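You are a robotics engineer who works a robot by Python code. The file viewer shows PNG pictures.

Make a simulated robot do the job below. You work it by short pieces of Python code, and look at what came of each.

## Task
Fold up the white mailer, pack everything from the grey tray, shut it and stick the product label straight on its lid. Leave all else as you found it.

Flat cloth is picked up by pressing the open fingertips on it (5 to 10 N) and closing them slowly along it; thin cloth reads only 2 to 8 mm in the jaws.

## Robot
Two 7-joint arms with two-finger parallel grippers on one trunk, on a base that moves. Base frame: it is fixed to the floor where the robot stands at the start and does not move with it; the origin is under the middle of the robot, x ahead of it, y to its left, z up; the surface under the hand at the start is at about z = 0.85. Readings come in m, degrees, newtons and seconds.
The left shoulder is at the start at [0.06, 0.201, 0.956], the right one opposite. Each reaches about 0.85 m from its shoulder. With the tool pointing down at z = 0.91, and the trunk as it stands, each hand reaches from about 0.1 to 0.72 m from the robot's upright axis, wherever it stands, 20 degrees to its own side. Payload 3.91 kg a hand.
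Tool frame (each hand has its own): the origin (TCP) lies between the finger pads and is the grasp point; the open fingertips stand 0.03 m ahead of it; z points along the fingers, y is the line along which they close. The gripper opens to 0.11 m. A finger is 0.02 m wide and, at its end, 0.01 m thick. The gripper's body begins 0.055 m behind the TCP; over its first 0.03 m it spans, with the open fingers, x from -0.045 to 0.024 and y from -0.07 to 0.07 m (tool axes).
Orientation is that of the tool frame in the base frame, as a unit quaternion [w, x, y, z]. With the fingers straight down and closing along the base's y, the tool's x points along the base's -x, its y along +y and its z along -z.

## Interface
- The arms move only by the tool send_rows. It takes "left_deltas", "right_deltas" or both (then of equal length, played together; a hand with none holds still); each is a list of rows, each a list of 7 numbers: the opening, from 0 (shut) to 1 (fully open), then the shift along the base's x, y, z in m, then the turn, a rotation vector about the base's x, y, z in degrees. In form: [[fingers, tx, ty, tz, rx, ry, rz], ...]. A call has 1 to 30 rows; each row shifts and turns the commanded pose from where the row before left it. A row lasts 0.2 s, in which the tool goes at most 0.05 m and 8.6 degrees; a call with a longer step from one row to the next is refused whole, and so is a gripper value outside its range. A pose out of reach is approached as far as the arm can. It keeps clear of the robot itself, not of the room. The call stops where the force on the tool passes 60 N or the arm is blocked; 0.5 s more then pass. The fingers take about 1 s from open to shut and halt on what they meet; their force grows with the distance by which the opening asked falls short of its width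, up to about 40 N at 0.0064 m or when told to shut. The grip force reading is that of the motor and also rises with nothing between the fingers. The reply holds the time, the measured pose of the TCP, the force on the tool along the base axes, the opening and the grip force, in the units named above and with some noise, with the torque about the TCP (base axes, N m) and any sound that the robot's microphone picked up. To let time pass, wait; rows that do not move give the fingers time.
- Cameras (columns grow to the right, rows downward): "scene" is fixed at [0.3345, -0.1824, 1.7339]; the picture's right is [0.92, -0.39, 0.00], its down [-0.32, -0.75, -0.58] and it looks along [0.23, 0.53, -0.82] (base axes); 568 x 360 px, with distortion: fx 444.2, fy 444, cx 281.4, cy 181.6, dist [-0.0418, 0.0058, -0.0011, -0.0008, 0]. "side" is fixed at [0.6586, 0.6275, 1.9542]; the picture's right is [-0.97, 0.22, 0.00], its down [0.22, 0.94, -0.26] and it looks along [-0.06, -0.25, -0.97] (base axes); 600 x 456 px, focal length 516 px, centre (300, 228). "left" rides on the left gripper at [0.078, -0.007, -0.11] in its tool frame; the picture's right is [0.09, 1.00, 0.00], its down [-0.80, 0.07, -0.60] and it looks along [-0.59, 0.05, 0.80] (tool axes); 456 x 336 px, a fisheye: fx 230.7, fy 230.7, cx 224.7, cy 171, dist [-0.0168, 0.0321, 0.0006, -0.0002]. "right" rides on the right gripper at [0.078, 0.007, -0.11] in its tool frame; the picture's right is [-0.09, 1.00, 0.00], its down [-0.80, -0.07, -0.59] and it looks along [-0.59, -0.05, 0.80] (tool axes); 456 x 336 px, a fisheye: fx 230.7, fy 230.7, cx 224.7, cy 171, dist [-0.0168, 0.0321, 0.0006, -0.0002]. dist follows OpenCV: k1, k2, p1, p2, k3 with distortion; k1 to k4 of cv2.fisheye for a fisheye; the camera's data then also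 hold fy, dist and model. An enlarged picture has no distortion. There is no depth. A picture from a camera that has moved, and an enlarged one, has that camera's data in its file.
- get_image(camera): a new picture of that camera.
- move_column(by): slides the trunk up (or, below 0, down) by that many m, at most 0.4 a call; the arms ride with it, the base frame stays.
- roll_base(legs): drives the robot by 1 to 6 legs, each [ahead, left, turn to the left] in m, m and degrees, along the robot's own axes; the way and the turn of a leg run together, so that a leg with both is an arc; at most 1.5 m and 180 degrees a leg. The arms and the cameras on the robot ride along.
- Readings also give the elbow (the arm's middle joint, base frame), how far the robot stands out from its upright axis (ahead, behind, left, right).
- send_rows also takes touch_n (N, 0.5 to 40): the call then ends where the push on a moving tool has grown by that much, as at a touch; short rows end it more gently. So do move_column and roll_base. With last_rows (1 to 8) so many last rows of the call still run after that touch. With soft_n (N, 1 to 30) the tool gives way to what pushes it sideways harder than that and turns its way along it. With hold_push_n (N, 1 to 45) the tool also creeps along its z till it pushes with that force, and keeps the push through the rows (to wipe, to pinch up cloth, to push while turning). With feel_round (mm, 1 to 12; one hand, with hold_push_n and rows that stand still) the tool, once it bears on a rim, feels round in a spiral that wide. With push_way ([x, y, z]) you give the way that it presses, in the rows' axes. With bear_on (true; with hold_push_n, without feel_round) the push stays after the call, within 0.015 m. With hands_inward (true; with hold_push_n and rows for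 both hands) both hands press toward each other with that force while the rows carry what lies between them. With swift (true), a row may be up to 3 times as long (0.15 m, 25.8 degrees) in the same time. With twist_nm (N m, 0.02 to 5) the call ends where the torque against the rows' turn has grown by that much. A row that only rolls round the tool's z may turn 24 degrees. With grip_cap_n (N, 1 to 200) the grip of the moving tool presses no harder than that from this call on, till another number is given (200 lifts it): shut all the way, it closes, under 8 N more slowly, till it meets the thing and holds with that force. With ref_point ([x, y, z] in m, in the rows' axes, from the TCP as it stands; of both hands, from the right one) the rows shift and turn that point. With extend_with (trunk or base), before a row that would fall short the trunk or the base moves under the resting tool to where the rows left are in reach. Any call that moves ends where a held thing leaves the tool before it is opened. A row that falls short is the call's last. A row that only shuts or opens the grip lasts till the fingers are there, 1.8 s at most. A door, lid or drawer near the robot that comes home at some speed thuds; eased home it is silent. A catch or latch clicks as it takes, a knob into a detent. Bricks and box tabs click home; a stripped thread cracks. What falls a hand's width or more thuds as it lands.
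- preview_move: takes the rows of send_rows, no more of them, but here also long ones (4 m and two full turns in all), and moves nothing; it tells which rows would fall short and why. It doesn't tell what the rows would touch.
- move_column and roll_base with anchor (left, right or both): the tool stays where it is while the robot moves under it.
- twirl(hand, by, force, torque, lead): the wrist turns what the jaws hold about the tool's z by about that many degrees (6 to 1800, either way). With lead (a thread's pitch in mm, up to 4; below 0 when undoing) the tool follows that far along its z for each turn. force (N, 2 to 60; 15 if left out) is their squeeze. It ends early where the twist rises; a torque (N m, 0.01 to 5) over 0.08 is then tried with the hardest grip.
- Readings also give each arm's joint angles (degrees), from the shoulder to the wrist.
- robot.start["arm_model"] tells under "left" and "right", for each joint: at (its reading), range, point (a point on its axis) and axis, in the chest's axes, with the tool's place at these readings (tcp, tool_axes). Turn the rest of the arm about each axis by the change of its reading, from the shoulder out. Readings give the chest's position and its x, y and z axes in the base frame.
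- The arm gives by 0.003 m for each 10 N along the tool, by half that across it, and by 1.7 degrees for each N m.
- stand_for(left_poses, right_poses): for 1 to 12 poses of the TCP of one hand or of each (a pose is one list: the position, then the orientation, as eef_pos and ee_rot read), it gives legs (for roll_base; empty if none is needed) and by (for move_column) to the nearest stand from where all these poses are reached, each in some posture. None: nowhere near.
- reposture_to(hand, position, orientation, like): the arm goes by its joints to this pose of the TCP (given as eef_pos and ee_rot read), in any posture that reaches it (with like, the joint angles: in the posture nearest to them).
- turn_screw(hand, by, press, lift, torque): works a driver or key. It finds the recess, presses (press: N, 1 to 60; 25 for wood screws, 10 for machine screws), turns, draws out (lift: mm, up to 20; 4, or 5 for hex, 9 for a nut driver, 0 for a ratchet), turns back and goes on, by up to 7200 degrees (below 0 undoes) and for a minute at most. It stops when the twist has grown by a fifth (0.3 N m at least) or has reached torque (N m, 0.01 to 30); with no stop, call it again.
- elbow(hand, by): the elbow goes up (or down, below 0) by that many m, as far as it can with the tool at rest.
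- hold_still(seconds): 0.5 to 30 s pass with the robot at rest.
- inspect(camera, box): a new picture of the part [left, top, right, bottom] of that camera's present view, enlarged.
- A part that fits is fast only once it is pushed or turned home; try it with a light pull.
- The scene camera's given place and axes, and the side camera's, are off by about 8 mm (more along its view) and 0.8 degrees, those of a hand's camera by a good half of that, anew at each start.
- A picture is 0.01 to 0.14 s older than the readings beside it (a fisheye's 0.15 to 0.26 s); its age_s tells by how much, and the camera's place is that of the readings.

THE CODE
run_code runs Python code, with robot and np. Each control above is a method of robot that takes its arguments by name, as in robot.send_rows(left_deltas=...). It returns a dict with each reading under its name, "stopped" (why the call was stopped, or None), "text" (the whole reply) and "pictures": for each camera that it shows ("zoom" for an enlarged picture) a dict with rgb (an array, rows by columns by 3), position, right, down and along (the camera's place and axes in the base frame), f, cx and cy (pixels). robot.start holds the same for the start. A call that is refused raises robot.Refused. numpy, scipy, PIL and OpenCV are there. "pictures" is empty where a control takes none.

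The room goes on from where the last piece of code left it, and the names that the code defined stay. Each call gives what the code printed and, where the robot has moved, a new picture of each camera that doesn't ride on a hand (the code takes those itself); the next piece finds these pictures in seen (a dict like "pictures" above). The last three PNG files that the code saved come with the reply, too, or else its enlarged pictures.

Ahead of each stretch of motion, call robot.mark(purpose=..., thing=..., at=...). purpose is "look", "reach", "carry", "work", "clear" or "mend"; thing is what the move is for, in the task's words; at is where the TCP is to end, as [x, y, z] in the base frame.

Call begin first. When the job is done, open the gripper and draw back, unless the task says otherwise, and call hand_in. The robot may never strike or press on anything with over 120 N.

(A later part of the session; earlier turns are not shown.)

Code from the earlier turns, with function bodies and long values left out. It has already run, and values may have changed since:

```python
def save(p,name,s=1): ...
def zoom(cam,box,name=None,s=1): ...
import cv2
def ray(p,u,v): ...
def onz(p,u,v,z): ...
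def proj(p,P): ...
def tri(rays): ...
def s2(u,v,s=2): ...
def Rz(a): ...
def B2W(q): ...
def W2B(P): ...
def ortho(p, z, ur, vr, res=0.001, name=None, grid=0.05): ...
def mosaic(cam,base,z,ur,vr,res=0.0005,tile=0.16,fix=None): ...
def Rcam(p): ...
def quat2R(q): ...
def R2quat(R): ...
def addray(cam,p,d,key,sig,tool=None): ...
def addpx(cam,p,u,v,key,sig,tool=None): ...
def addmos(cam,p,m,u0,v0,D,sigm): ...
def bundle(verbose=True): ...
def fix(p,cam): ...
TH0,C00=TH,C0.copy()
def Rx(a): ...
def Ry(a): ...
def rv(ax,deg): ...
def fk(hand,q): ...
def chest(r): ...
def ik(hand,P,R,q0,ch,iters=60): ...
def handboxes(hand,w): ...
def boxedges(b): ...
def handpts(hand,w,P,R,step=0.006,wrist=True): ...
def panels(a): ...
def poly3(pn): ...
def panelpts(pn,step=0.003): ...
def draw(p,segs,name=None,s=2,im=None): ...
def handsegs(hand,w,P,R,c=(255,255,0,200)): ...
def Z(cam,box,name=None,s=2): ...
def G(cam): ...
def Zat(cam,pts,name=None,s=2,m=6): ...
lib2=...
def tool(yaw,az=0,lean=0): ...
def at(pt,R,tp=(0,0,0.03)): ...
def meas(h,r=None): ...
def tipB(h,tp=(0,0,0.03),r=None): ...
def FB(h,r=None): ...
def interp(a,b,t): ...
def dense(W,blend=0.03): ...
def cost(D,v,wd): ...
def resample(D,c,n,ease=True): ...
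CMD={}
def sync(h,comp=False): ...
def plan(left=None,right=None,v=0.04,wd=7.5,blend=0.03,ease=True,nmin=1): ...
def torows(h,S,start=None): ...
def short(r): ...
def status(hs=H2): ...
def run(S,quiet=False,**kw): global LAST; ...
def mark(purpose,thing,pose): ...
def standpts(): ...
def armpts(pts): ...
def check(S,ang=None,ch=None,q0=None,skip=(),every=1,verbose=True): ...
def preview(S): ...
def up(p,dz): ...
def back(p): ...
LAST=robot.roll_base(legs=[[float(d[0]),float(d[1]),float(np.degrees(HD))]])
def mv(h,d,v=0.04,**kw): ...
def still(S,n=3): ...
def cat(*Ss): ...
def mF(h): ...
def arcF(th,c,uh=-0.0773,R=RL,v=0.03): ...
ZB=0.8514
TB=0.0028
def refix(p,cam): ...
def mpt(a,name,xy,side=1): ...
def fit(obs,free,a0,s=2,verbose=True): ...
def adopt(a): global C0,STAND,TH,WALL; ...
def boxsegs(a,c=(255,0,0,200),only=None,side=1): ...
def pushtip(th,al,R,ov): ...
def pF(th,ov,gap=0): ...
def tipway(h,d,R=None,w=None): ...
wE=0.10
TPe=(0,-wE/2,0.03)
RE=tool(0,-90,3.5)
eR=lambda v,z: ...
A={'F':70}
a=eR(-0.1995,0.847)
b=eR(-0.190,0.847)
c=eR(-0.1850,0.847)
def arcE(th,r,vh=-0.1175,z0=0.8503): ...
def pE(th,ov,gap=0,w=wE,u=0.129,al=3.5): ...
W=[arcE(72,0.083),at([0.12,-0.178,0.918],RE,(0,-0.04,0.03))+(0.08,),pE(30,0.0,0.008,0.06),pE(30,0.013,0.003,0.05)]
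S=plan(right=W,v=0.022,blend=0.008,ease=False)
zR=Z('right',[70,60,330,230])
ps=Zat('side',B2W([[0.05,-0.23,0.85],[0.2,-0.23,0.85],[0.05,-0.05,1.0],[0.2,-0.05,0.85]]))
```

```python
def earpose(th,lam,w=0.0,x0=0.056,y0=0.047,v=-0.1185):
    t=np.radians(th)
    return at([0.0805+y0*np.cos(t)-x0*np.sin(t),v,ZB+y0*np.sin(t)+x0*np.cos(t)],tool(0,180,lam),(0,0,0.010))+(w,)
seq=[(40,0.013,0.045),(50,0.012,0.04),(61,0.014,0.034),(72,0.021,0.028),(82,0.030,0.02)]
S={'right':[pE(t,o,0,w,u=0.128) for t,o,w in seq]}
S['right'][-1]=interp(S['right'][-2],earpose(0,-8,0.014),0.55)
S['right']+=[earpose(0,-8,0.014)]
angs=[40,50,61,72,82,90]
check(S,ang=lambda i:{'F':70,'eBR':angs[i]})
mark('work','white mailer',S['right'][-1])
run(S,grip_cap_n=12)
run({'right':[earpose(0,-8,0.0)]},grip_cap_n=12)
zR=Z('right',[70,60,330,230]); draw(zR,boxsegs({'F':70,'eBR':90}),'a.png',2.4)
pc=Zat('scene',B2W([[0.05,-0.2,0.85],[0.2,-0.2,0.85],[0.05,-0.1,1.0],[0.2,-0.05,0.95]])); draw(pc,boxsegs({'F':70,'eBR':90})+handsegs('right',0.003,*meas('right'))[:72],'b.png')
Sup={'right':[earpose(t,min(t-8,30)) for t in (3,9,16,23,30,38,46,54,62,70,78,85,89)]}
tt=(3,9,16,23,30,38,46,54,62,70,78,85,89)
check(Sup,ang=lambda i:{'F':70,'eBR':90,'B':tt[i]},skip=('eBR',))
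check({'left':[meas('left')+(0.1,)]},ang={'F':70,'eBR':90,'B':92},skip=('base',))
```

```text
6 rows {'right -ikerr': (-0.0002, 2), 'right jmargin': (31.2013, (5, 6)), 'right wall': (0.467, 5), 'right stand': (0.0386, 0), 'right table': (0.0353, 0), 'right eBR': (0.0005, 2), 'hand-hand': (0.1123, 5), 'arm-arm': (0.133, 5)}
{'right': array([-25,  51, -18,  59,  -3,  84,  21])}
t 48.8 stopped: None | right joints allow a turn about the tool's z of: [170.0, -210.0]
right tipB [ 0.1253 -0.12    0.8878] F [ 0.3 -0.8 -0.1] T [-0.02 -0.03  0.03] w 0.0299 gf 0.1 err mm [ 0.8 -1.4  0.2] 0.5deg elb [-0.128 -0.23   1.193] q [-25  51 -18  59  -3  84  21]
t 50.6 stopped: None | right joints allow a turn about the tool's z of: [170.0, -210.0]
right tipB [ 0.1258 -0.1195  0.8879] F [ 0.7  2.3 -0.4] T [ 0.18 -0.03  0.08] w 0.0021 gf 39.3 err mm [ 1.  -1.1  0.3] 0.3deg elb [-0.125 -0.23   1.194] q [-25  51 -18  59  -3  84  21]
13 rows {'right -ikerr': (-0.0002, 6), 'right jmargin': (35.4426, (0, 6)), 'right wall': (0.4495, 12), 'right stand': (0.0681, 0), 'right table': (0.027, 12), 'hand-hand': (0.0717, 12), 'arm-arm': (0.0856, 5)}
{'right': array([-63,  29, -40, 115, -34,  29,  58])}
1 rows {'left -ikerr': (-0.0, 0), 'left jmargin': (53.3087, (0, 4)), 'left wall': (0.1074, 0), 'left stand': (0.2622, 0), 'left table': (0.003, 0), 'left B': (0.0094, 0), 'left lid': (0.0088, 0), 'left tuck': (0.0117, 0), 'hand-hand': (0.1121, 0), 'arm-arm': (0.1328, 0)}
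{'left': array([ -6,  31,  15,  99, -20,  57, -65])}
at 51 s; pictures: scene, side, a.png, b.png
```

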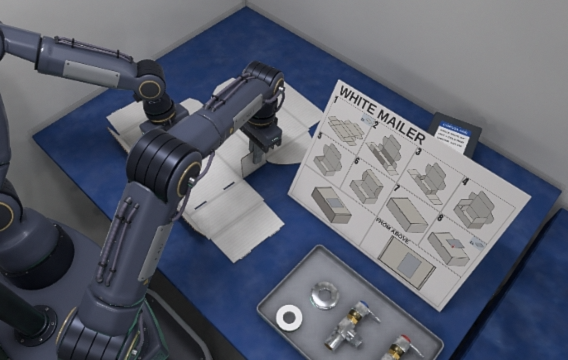

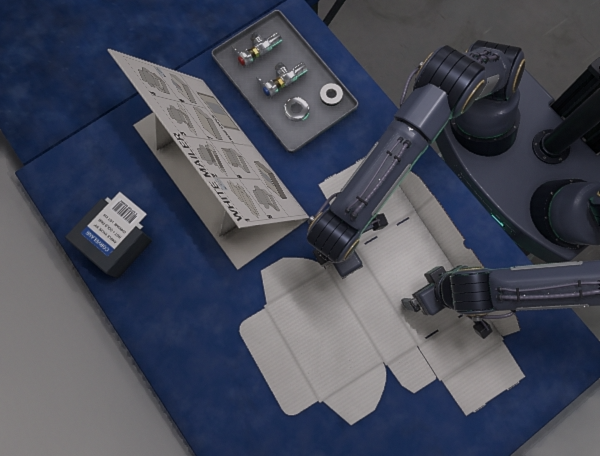

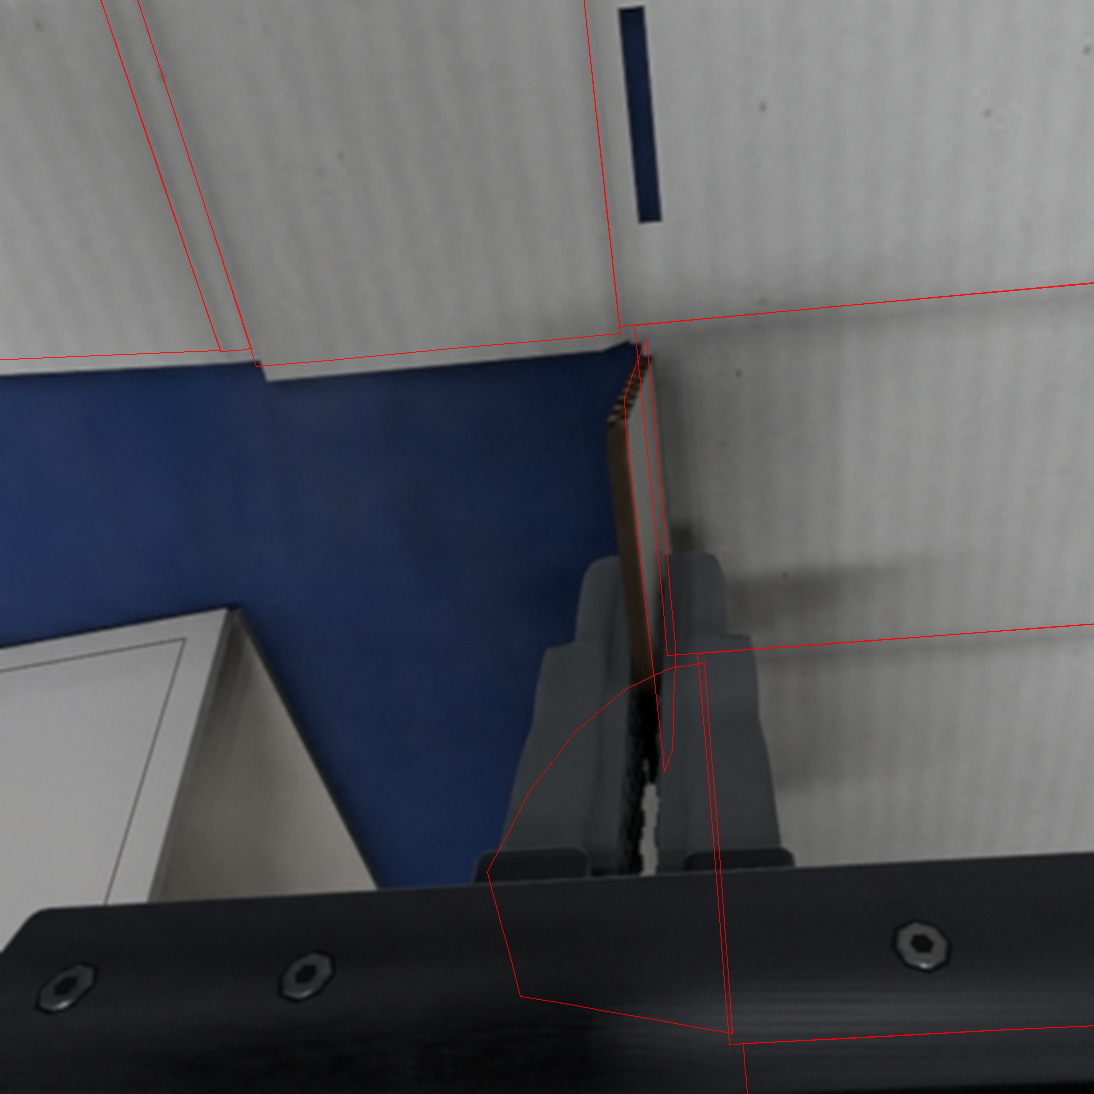

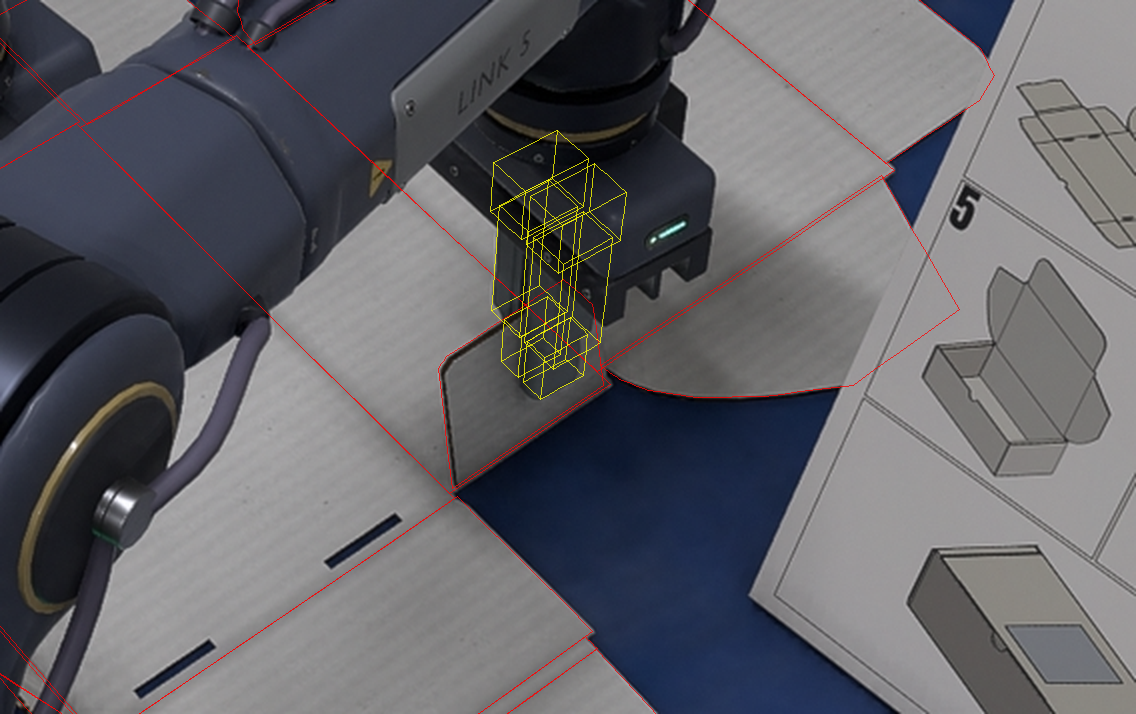

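```python
run({'right':[earpose(0,-8,0.0)]*2},grip_cap_n=11)
print(LAST['text'])
```

```text
t 51.6 stopped: None | right joints allow a turn about the tool's z of: [170.0, -210.0]
right tipB [ 0.1257 -0.1197  0.8879] F [0.6 2.1 0.5] T [ 0.16 -0.03  0.04] w 0.0027 gf 13.5 err mm [ 1.  -1.4  0.3] 0.5deg elb [-0.13  -0.23   1.196] q [-25  51 -18  59  -3  84  21]
t: 51.6
left_eef_pos: [0.3654, 0.5471, 0.8844]
left_ee_rot: [0.07, 0.586, 0.806, -0.05]
left_contact_force: [-3.9, 0.0, 32.4]
left_mean force: [-4.15, 0.39, 32.01]
left_still pressing with: 32
left_wrist_torque: [0.12, 0.28, 0.0]
left_gripper_width: 0.0998
left_finger_force: 0.0
left_joint angles: [-6.4, 31.4, 14.6, 98.5, -20.2, 57.1, -64.6]
left_elbow: [0.088, 0.6385, 1.2352]
right_eef_pos: [0.5373, 0.4347, 0.9176]
right_ee_rot: [-0.07, -0.151, 0.986, -0.007]
right_contact_force: [-0.1, 2.2, 0.5]
right_mean force: [0.01, 2.05, -0.06]
right_wrist_torque: [0.16, 0.02, 0.04]
right_gripper_width: 0.0027
right_finger_force: 13.5
right_joint angles: [-24.9, 50.7, -17.5, 59.1, -3.0, 83.5, 20.6]
right_elbow: [0.3226, 0.251, 1.1961]
right joints allow a turn about the tool's z of: [170.0, -210.0]
trunk travel left (down, up): [-0.4, 0.19]
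robot x, y, heading: [-0.0151, 0.2884, 23.8]
stands out: [0.641, 0.287, 0.353, 0.294]
chest position: [-0.0127, 0.2883, 0.9562]
chest axes: [[0.9141, 0.4055, -0.0006], [-0.4055, 0.9141, -0.0003], [0.0004, 0.0005, 1.0]]
at 52 s; pictures: scene, side
```

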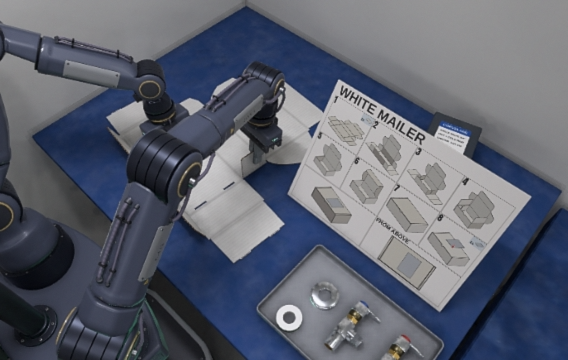

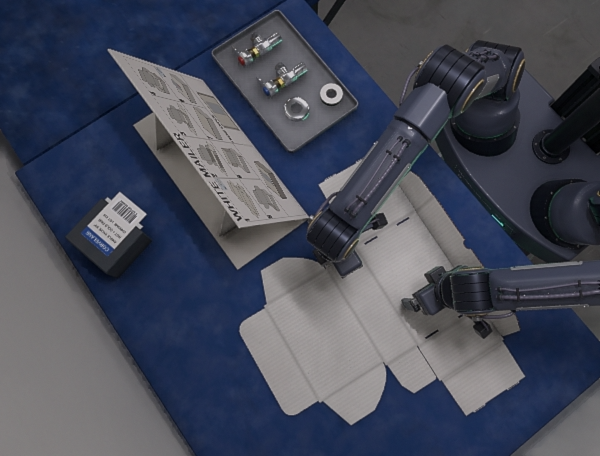

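```python
mark('work','white mailer',Sup['right'][-1])
run({'right':Sup['right'][:8]}); status(['left'])
pc=Zat('scene',B2W([[-0.1,-0.22,0.85],[0.3,-0.22,0.85],[0.05,0.2,1.1],[0.3,0.2,1.1]])); draw(pc,boxsegs({'F':70,'eBR':90,'B':54,'lid':-5}),'a.png')
zR=Z('right',[70,60,330,230]); draw(zR,boxsegs({'F':70,'eBR':90,'B':54}),'b.png',2.4)
```

```text
t 53.7 stopped: None | right joints allow a turn about the tool's z of: [200.0, -240.0]
right tipB [ 0.0765 -0.1198  0.9058] F [ 7.1 -0.8  0.1] T [ 0.   -0.22 -0.04] w 0.0027 gf 13.3 err mm [ 3.4 -1.3  0.6] 0.7deg elb [-0.274 -0.247  1.28 ] q [-57  30 -38 107 -29  32  50]
left tipB [-0.0005  0.0336  0.8549] F [-5.3  2.  32.8] T [ 0.2   0.25 -0.15] w 0.0998 gf 0.0 err mm [-0.8  0.8  8.9] 0.2deg elb [-0.237  0.21   1.235] q [ -6  31  15  98 -20  57 -65]
at 54 s; pictures: scene, side, a.png, b.png
```

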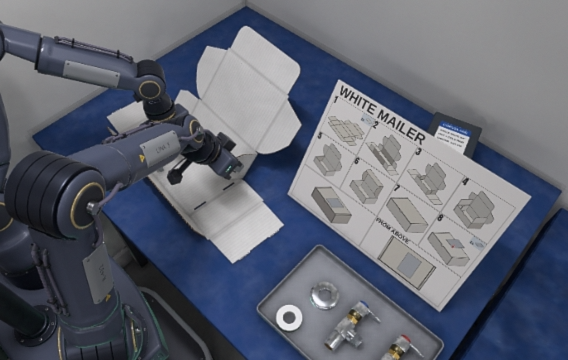

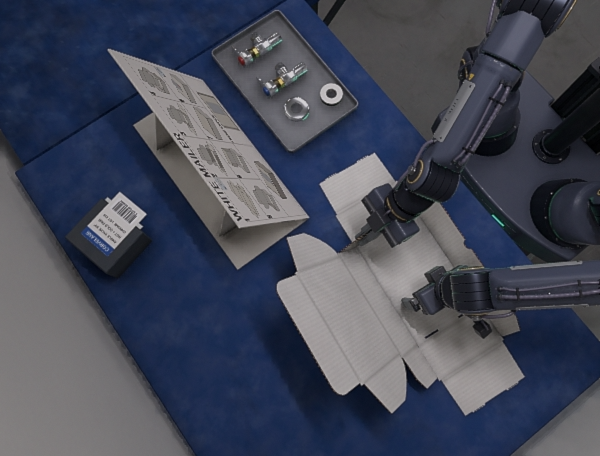

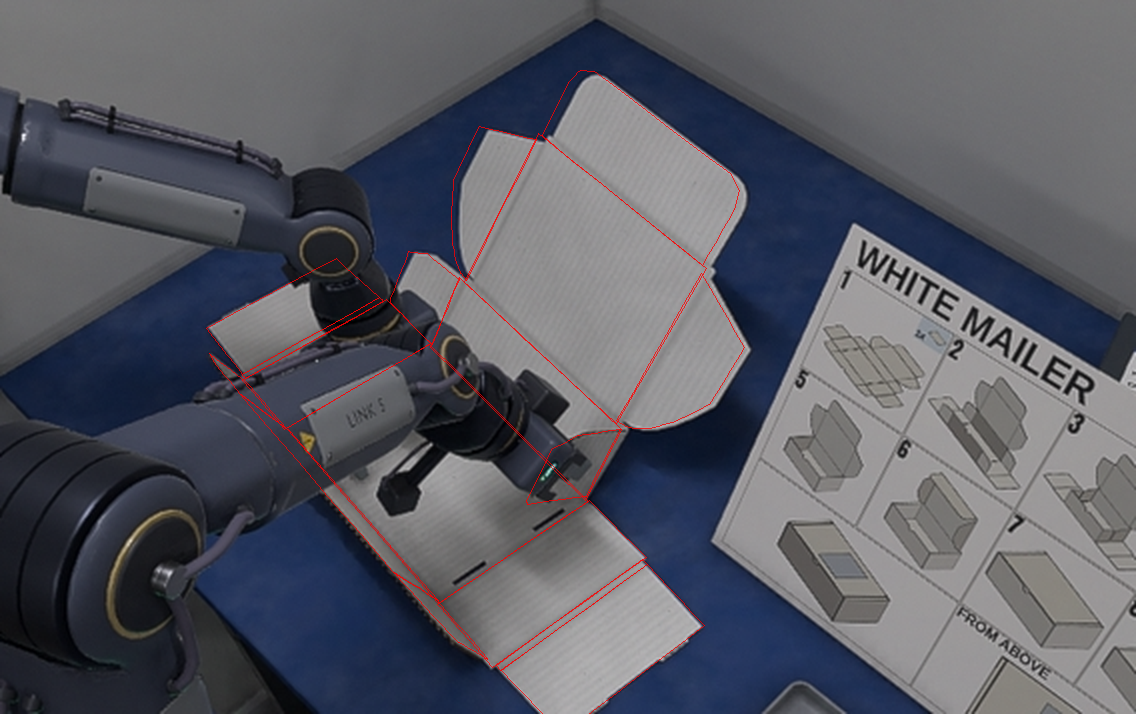

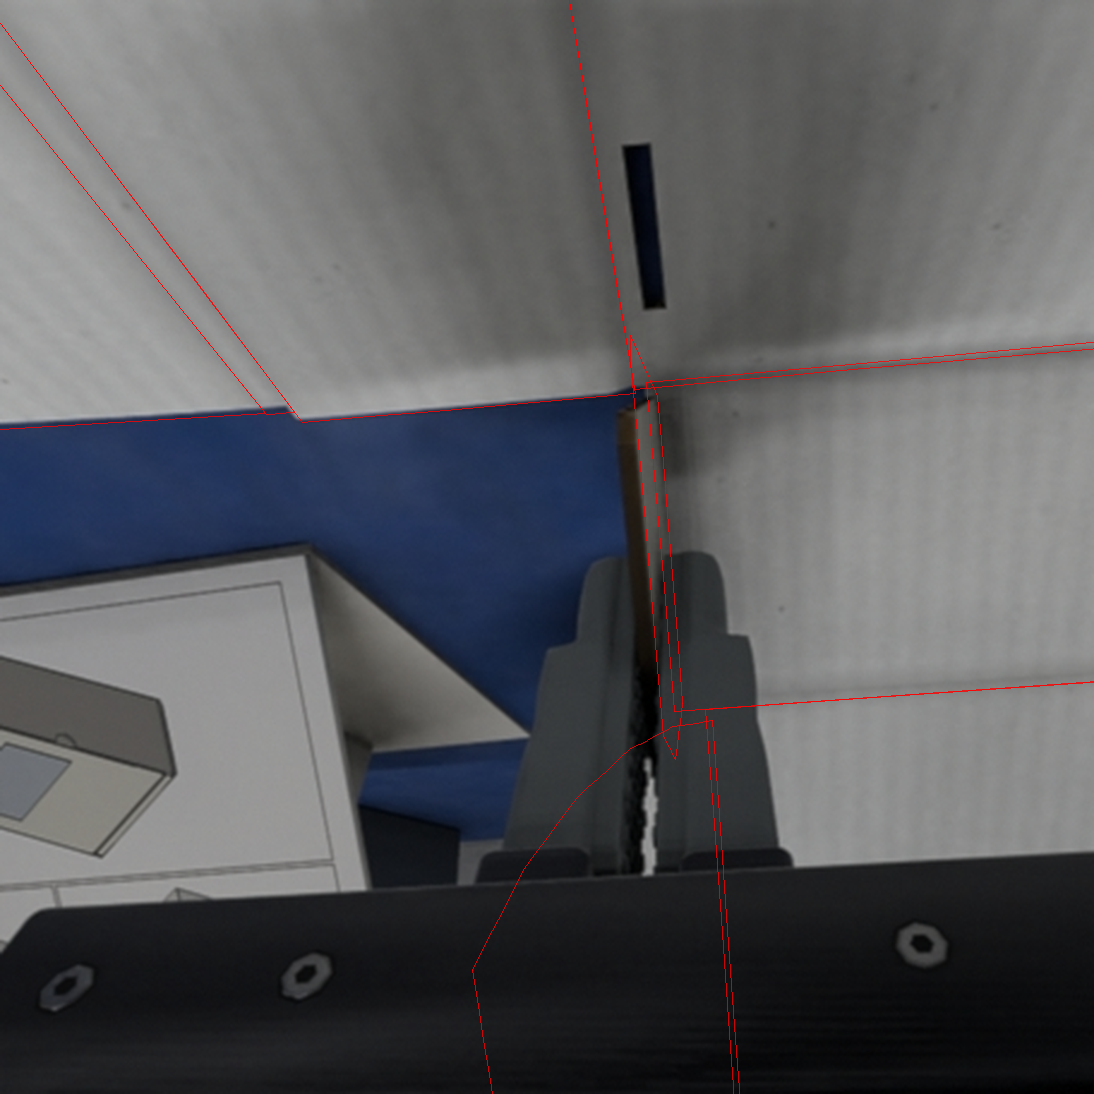

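```python
zR['s']=2.4
a=fit([(zR,636,411,'eBR',(0.072,0.003),1),(pc,628,428,'B',(0.0775,-0.1202)),(pc,714,272,'lid',(0.1548,-0.1125)),(pc,549,137,'lid',(0.1548,0.1125)),(pc,410,252,'eBL',(0.0755,-0.06))],['B','lid'],{'F':70,'eBR':90,'B':50,'lid':-5})
def onear(th,tp):
    q=tipB('right',tp); t=np.radians(th); du,dz=q[0]-0.080,q[2]-ZB
    return np.round([-du*np.sin(t)+dz*np.cos(t),du*np.cos(t)+dz*np.sin(t)],4)
print('pivot x,y',onear(a['B'],(0,0,0.01)),'tip',onear(a['B'],(0,0,0.03)))
```

```text
{'B': 47.95, 'lid': -0.71} res mm [2.3 1.  1.7 0.9 3.6]
pivot x,y [0.0581 0.044 ] tip [0.0391 0.038 ]
at 54 s; pictures: none, as the robot has not moved
```

```python
tt=(60,68,76,84,91,95)
S={'right':[earpose(t,l,y0=0.046) for t,l in zip(tt,(30,30,30,30,29,28))]}
mark('work','white mailer',S['right'][-1])
run(S); 
pc=Zat('scene',B2W([[-0.1,-0.22,0.85],[0.2,-0.22,0.85],[-0.1,0.2,1.2],[0.15,0.1,1.2]])); draw(pc,boxsegs({'F':70,'eBR':90,'B':88}),'a.png')
print('pivot x,y',onear(88,(0,0,0.01)),'tip',onear(88,(0,0,0.03)))
zR=Z('right',[70,60,330,230]); draw(zR,boxsegs({'F':70,'eBR':90,'B':88}),'b.png',2.4)
```

```text
t 55.3 stopped: None | right joints allow a turn about the tool's z of: [200.0, -250.0]
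right tipB [ 0.0316 -0.1188  0.8767] F [ 3.3 -1.2  6.5] T [-0.05 -0.22 -0.07] w 0.0027 gf 12.3 err mm [ 1.1 -0.3  1.8] 0.8deg elb [-0.29  -0.244  1.282] q [-63  29 -40 115 -31  29  56]
pivot x,y [0.0595 0.0408] tip [0.0493 0.0236]
at 55 s; pictures: scene, side, a.png, b.png
```

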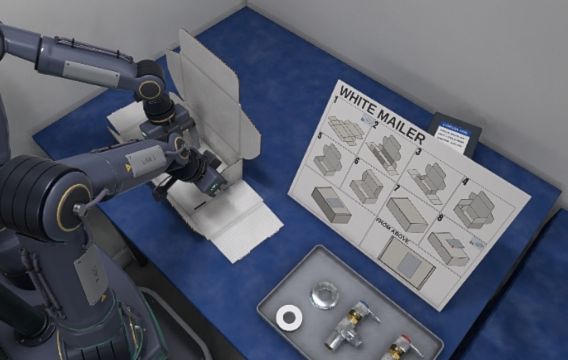

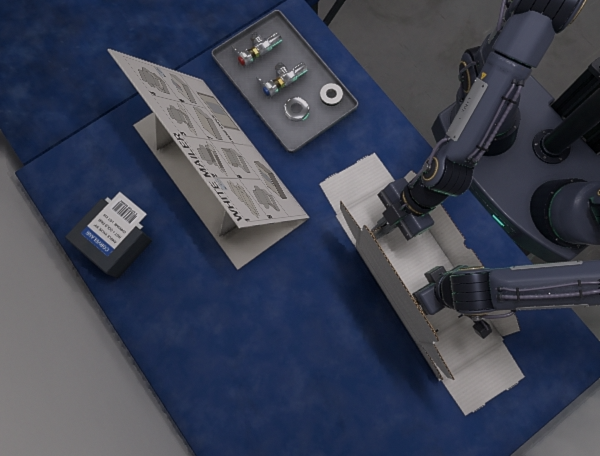

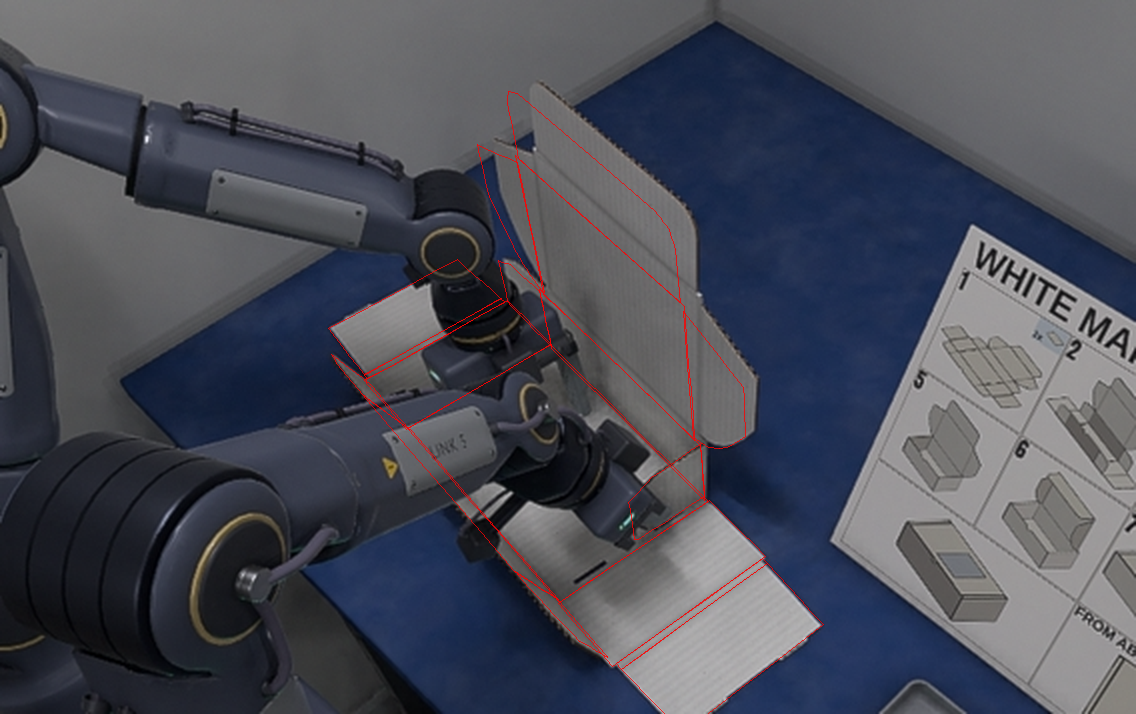

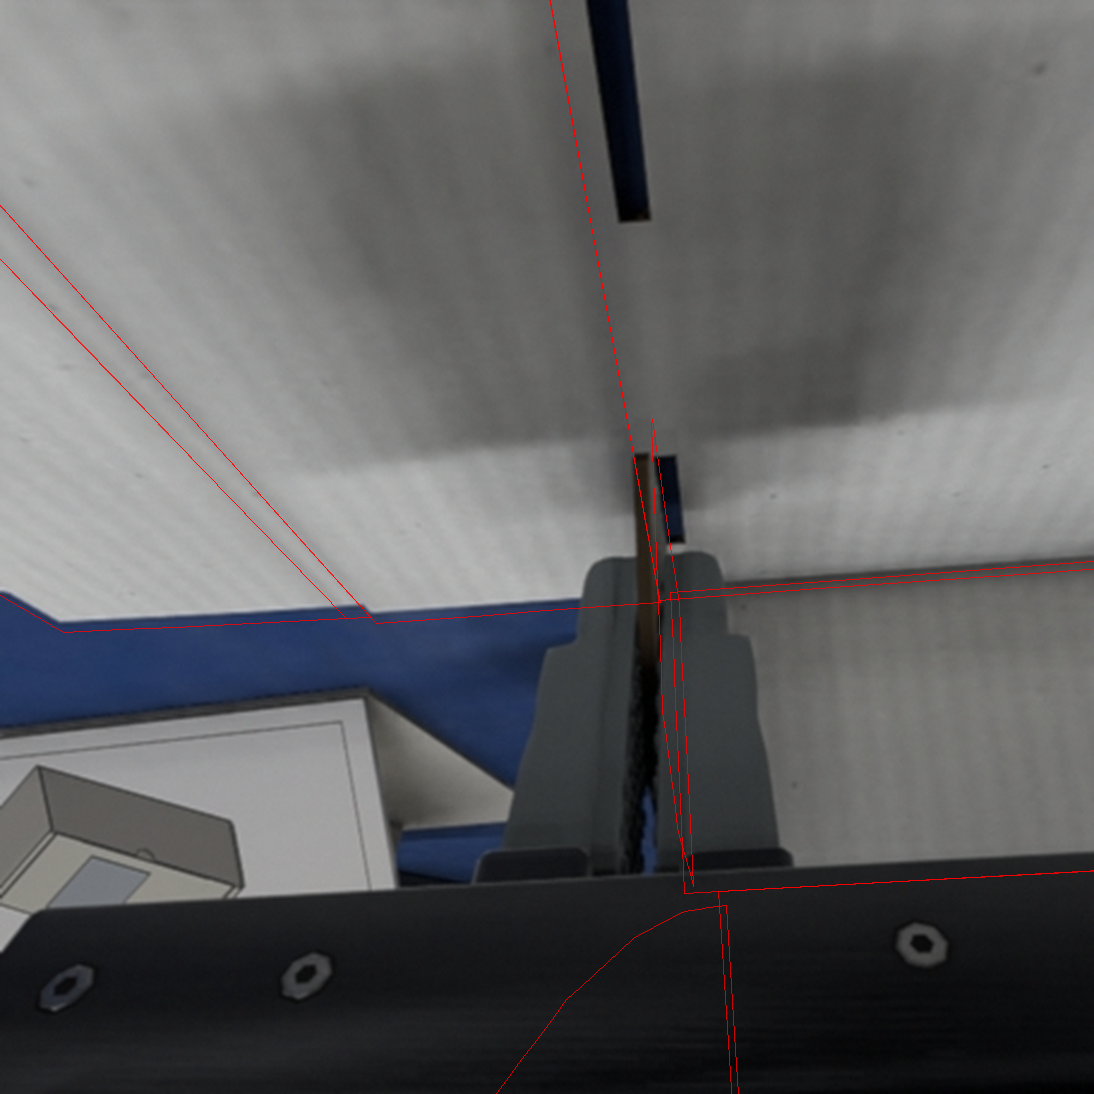

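```python
def earhold(lam,z,u=0.028): return at([u,-0.1185,z],tool(0,180,lam),(0.01,0,0.03))+(0.0,)
S={'right':[earhold(26,0.868,0.024),earhold(23,0.862,0.026),earhold(20,0.856,0.027),earhold(17,0.851),earhold(14,0.849),earhold(11,0.848)]}
check(S,ang={'F':70,'eBR':90,'B':91},skip=('eBR','base','oR'))
mark('work','white mailer',S['right'][-1])
run(S,grip_cap_n=6); print(tipB('right',(0.01,0,0.03))); status(['left'])
pc=Zat('scene',B2W([[-0.1,-0.22,0.85],[0.2,-0.22,0.85],[-0.1,0.2,1.2],[0.15,0.1,1.2]])); draw(pc,boxsegs({'F':70,'eBR':90,'B':88}),'a.png')
zR=Z('right',[70,60,330,230]); draw(zR,boxsegs({'F':70,'eBR':90,'B':88}),'b.png',2.4)
ps=Z('side',[300,140,540,435]); draw(ps,boxsegs({'F':70,'eBR':90,'B':88}),'c.png')
```

```text
6 rows {'right -ikerr': (-0.0, 5), 'right jmargin': (38.6836, (0, 4)), 'right wall': (0.4503, 0), 'right stand': (0.1297, 5), 'right table': (-0.002, 5), 'hand-hand': (0.0717, 0), 'arm-arm': (0.0814, 5)}
{'right': array([-43,  34, -25, 102, -14,  45,  36])}
t 56.7 stopped: None | right joints allow a turn about the tool's z of: [200.0, -240.0]
right tipB [ 0.0352 -0.1198  0.8554] F [-4.5 -0.2 11.5] T [-0.13  0.01  0.07] w 0.0028 gf 7.5 err mm [-2.6 -1.4  5.4] 0.2deg elb [-0.228 -0.252  1.266] q [-43  33 -25 102 -14  45  36]
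[ 0.0254 -0.1198  0.8534]
left tipB [-0.0005  0.0336  0.8549] F [-1.8  0.  31.7] T [ 0.18  0.41 -0.19] w 0.0998 gf 0.1 err mm [-0.8  0.8  8.9] 0.2deg elb [-0.238  0.212  1.232] q [ -6  32  15  98 -20  57 -65]
at 57 s; pictures: scene, side, a.png, b.png, c.png
```

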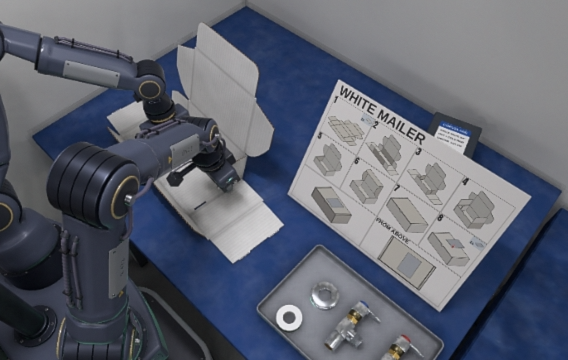

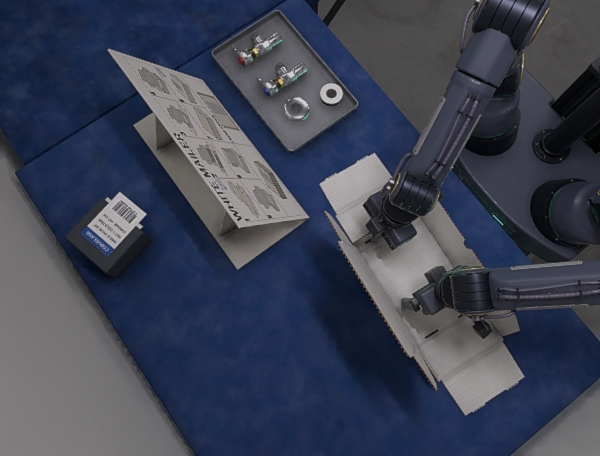

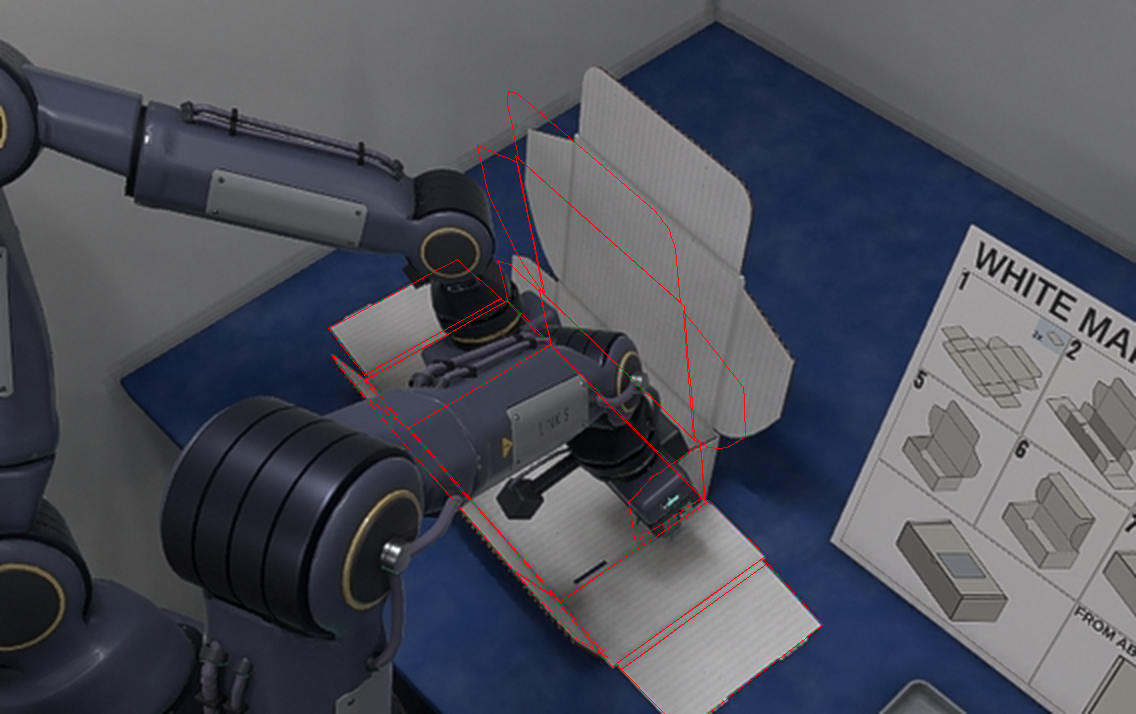

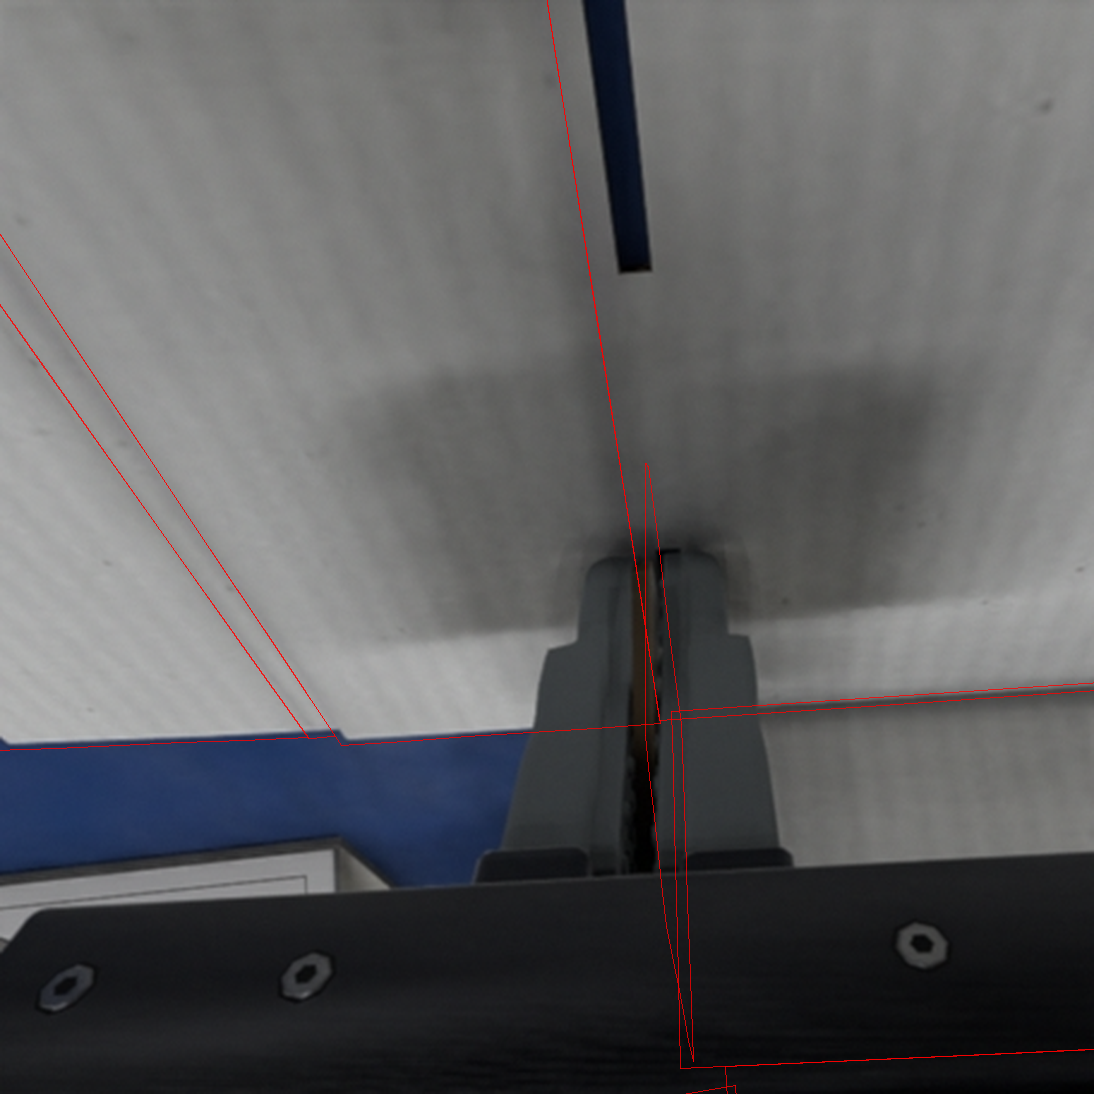

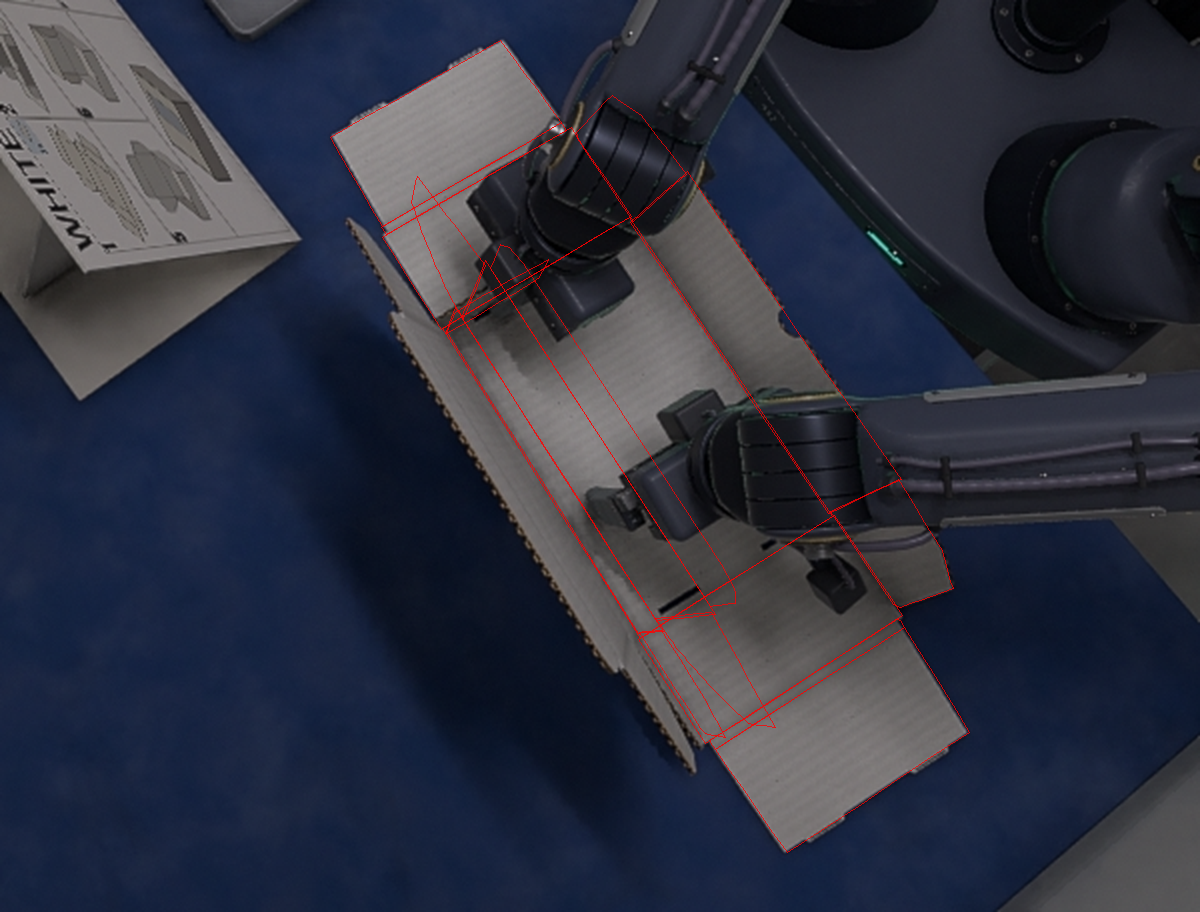

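```python
A=fit([(pc,717,437,'B',(0.0775,-0.1202)),(pc,742,276,'lid',(0.1548,-0.1125)),(pc,577,136,'lid',(0.1548,0.1125)),(pc,528,129,'dL',(0.07,-0.1245)),(ps,348,219,'dR',(0.07,0.1245)),(ps,695,771,'dL',(0.07,-0.1245)),(ps,952,589,'eFL',(0.0755,0.06),-1),(ps,785,852,'iL',(0.0764,-0.0733)),(ps,332,136,'iR',(0.0764,0.0733)),(ps,502,40,'iR',(0.0764,-0.0733))],['B','lid','F','du','dv','rot'],{'F':70,'eBR':90,'B':76,'lid':0})
A=adopt(A)
mark('work','white mailer',CMD['right'])
run({'right':[CMD['right']]*5},hold_push_n=24,bear_on=True,push_way=[0,0,-1],grip_cap_n=14)
def earpush(name,phi,R,x,z,a,tp=(0,0,0.03),w=0.0,hand='left',gap=0.0):
    """hand pose whose closed fingers just touch the outer face of that ear, tip at height z over the bench"""
    o,Rp,pl=panels(dict(a,**{name:phi}))[name]; s=np.sign(pl[3][1])
    y=(ZB+z-o[2]-Rp[2,0]*x)/(Rp[2,1]*s); q=o+Rp@np.array([x,s*y,0]); n=-Rp[:,2].copy(); nh=n*[1,1,0]; nh/=np.linalg.norm(nh)
    pts=handpts(hand,w,-R@np.array(tp),R,0.003,False); pts=pts[np.linalg.norm(pts,axis=1)<0.09]
    L=(pts+q-o)@Rp; c=np.array(pl,np.float32)*1000
    d=0.04
    while d>-0.01:
        L=(pts+q+nh*d-o)@Rp; m=L[:,2]>-TB/2
        if any(cv2.pointPolygonTest(c,(float(u*1000),float(v*1000)),False)>=0 for u,v in L[m,:2]): break
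        d-=0.001
    return at(q+nh*(d+gap),R,tp)+(w,)
RLf=tool(-90,90,15); RLb=tool(-90,90,33)
phF=[0,20,42,64,86,106,127]
WF=[earpush('eFL',p,RLf,0.057,0.042,dict(A,F=f),gap=0.005 if p==0 else 0) for p,f in zip(phF,(70,75,77,75,70,66,63))]
phB=[0,20,42,64,86,106,127]
WB=[earpush('eBL',p,tool(-90,90,l),x,z,A,gap=0.005 if p==0 else 0) for p,l,x,z in zip(phB,(33,33,33,30,26,22,18),(0.056,0.056,0.056,0.056,0.057,0.057,0.057),(0.035,0.035,0.037,0.04,0.042,0.042,0.042))]
tb=lambda x: np.round(W2B(x[0]+x[1]@np.array([0,0,0.03])),4)
print([tb(x) for x in WF]); print([tb(x) for x in WB])
CMD['left']=(meas('left')[0]+[0,0,-0.014],meas('left')[1],0.10)
S1=plan(left=[tipway('left',[0,0,0.03]),at([-0.02,0.07,0.95],tool(-90,90,12))+(0.05,),at([-0.115,0.17,0.95],RLf)+(0.0,),WF[0]],v=0.035,blend=0.025)
check(S1,ang=A)
keep=CMD['left']; CMD['left']=WF[0]
S2=plan(left=WF[1:],v=0.022,blend=0.01,ease=False); check(S2,ang=A,skip=('eFL',))
CMD['left']=WF[-1]
S3=plan(left=[at(tb(WF[-1])+[0.008,0.014,0.012],RLf)+(0.0,),at([-0.02,0.135,0.955],RLf)+(0.0,),at([0.05,0.19,0.95],tool(-90,90,26))+(0.0,),at([0.122,0.19,0.945],tool(-90,90,28))+(0.0,),WB[0]],v=0.035,blend=0.02); check(S3,ang=dict(A,eFL=70))
CMD['left']=WB[0]
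S4=plan(left=WB[1:],v=0.022,blend=0.01,ease=False); check(S4,ang=dict(A,eFL=70),skip=('eBL',))
CMD['left']=keep
```

```text
{'B': 75.19, 'lid': -1.82, 'F': 72.48, 'du': -0.09, 'dv': -0.35, 'rot': -0.24} res mm [0.4 3.5 1.8 0.6 1.  1.8 0.3 0.6 0.6 0.2]
box frame [0.3773 0.5094 0.    ] 17.343987375463332
t 57.9 stopped: None | right joints allow a turn about the tool's z of: [200.0, -240.0]
right tipB [ 0.0359 -0.1193  0.8551] F [-5.5 -2.7 24.7] T [-0.13  0.12  0.01] w 0.0029 gf 15.1 err mm [-1.6 -0.4  7.4] 0.0deg elb [-0.226 -0.253  1.266] q [-43  33 -25 102 -14  45  36]
[array([-0.1253,  0.1765,  0.8934]), array([-0.0925,  0.1815,  0.8934]), array([-0.0642,  0.1754,  0.8934]), array([-0.0436,  0.1581,  0.8934]), array([-0.0345,  0.1345,  0.8934]), array([-0.0347,  0.1154,  0.8934]), array([-0.0415,  0.0968,  0.8934])]
[array([0.1173, 0.1755, 0.8864]), array([0.0881, 0.1795, 0.8864]), array([0.061 , 0.1713, 0.8884]), array([0.0435, 0.1567, 0.8914]), array([0.032 , 0.1345, 0.8934]), array([0.0302, 0.1154, 0.8934]), array([0.0348, 0.0965, 0.8934])]
10 rows {'left -ikerr': (-0.0, 9), 'left jmargin': (36.7487, (9, 4)), 'left wall': (0.0733, 9), 'left stand': (0.2617, 0), 'left table': (0.006, 0), 'left base': (0.0048, 0), 'hand-hand': (0.0745, 0), 'arm-arm': (0.0854, 0), 'left eFL': (0.009, 9)}
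{'left': array([ 15,   4,  10, 115,  -7,  62, -99])}
7 rows {'left -ikerr': (-0.0, 6), 'left jmargin': (40.6934, (0, 4)), 'left wall': (0.0594, 2), 'left stand': (0.357, 6), 'left table': (0.0408, 0), 'hand-hand': (0.1488, 6), 'arm-arm': (0.1727, 6)}
{'left': array([  6,  19,  17, 104, -12,  61, -80])}
10 rows {'left -ikerr': (-0.0, 9), 'left jmargin': (26.0613, (7, 6)), 'left wall': (0.0402, 9), 'left stand': (0.3651, 0), 'left table': (0.031, 9), 'left eFL': (0.0087, 1), 'hand-hand': (0.1592, 0), 'arm-arm': (0.1844, 0), 'left eBL': (0.0055, 9)}
{'left': array([  17,   47,   18,   57,    0,   82, -100])}
7 rows {'left -ikerr': (-0.0, 6), 'left jmargin': (35.4671, (0, 6)), 'left wall': (0.0229, 1), 'left stand': (0.3286, 6), 'left table': (0.031, 0), 'hand-hand': (0.1537, 6), 'arm-arm': (0.1849, 6)}
{'left': array([  7,  31,  19,  87, -12,  66, -81])}
at 58 s; pictures: scene, side
```

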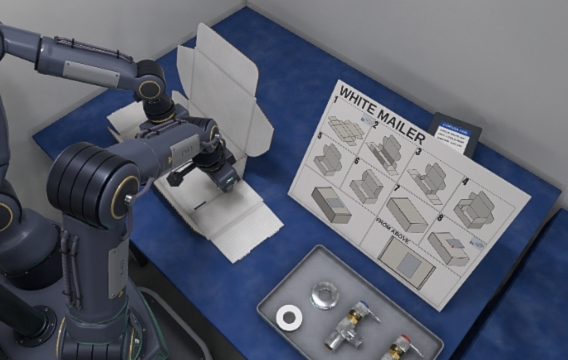

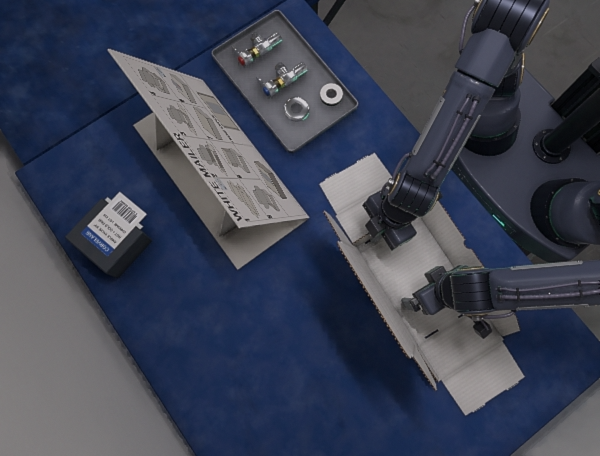

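```python
src=lib2[lib2.index('def check('):lib2.index('def preview(')].replace("min((0.402+0.0734*pts[h][:,0]-pts[h][:,1]).min(),(0.402+0.0734*arms[h][:,0]-arms[h][:,1]).min()-0.065)","min(walld(pts[h]),walld(arms[h])-0.065)")
def walld(Q):
    q=(Rz(-TH0)@(B2W(Q)-C00).T).T; return min((0.402+0.0734*q[:,0]-q[:,1]).min(),(0.595-0.08*q[:,1]-q[:,0]).min())
exec(src)
mark('reach','white mailer',WF[0])
run(S1); sync('left')
mark('work','white mailer',WF[-1])
S2=plan(left=[WF[0]]+WF[1:],v=0.022,blend=0.01,ease=False)
run(S2)
ps=Zat('side',B2W([[-0.15,0.25,0.85],[0.15,0.25,0.85],[-0.15,0.0,1.0],[0.15,0.0,1.0]])); draw(ps,boxsegs(dict(A,eFL=125,F=65),only=['F','eFL','base']),'a.png')
mark('reach','white mailer',WB[0])
S3=plan(left=[at(tb(WF[-1])+[0.008,0.014,0.012],RLf)+(0.0,),at([-0.02,0.135,0.955],RLf)+(0.0,),at([0.05,0.19,0.95],tool(-90,90,26))+(0.0,),at([0.122,0.19,0.945],tool(-90,90,28))+(0.0,),WB[0]],v=0.035,blend=0.02)
run(S3); status(['right'])
ps=Zat('side',B2W([[-0.3,0.4,0.85],[0.2,0.4,0.85],[-0.3,0.0,1.2],[0.2,0.0,1.0]])); draw(ps,boxsegs(dict(A,eFL=70),only=['F','eFL','base','eBL','dL']),'b.png')
pc=Zat('scene',B2W([[-0.15,0.3,0.85],[0.2,0.3,0.85],[-0.15,0.0,0.85],[0.15,0.3,1.1]])); draw(pc,boxsegs(dict(A,eFL=70),only=['F','eFL','base','eBL','dL']),'c.png')
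```

```text
t 61.0 stopped: None | left joints allow a turn about the tool's z of: [70.0, -270.0]
left tipB [-0.1237  0.1763  0.891 ] F [ 1.2 -0.9 -0.6] T [0.02 0.   0.02] w 0.0 gf 30.9 err mm [ 1.6 -0.1 -2.4] 0.1deg elb [-0.396  0.237  1.272] q [ 15   4   9 116  -7  62 -99]
t 62.8 stopped: None | left joints allow a turn about the tool's z of: [140.0, -320.0]
left tipB [-0.0431  0.098   0.895 ] F [0.7 0.5 0.9] T [ 0.02 -0.02 -0.03] w 0.0 gf 29.9 err mm [-1.6  1.1  1.6] 0.2deg elb [-0.315  0.239  1.257] q [  3  18  13 104 -10  61 -81]
t 65.7 stopped: None | left joints allow a turn about the tool's z of: [80.0, -290.0]
left tipB [0.1168 0.175  0.8873] F [ 0.3  0.4 -0.6] T [-0.01 -0.03 -0.03] w 0.0 gf 30.3 err mm [-0.3 -0.6  1. ] 0.5deg elb [-0.184  0.276  1.155] q [  15   46   14   57    2   82 -101]
right tipB [ 0.0361 -0.119   0.8552] F [-7.4 -6.  23.8] T [-0.13  0.04  0.04] w 0.0029 gf 14.6 err mm [-1.3 -0.1  7.5] 0.1deg elb [-0.226 -0.252  1.266] q [-43  33 -25 102 -15  45  36]
at 66 s; pictures: scene, side, a.png, b.png, c.png
```

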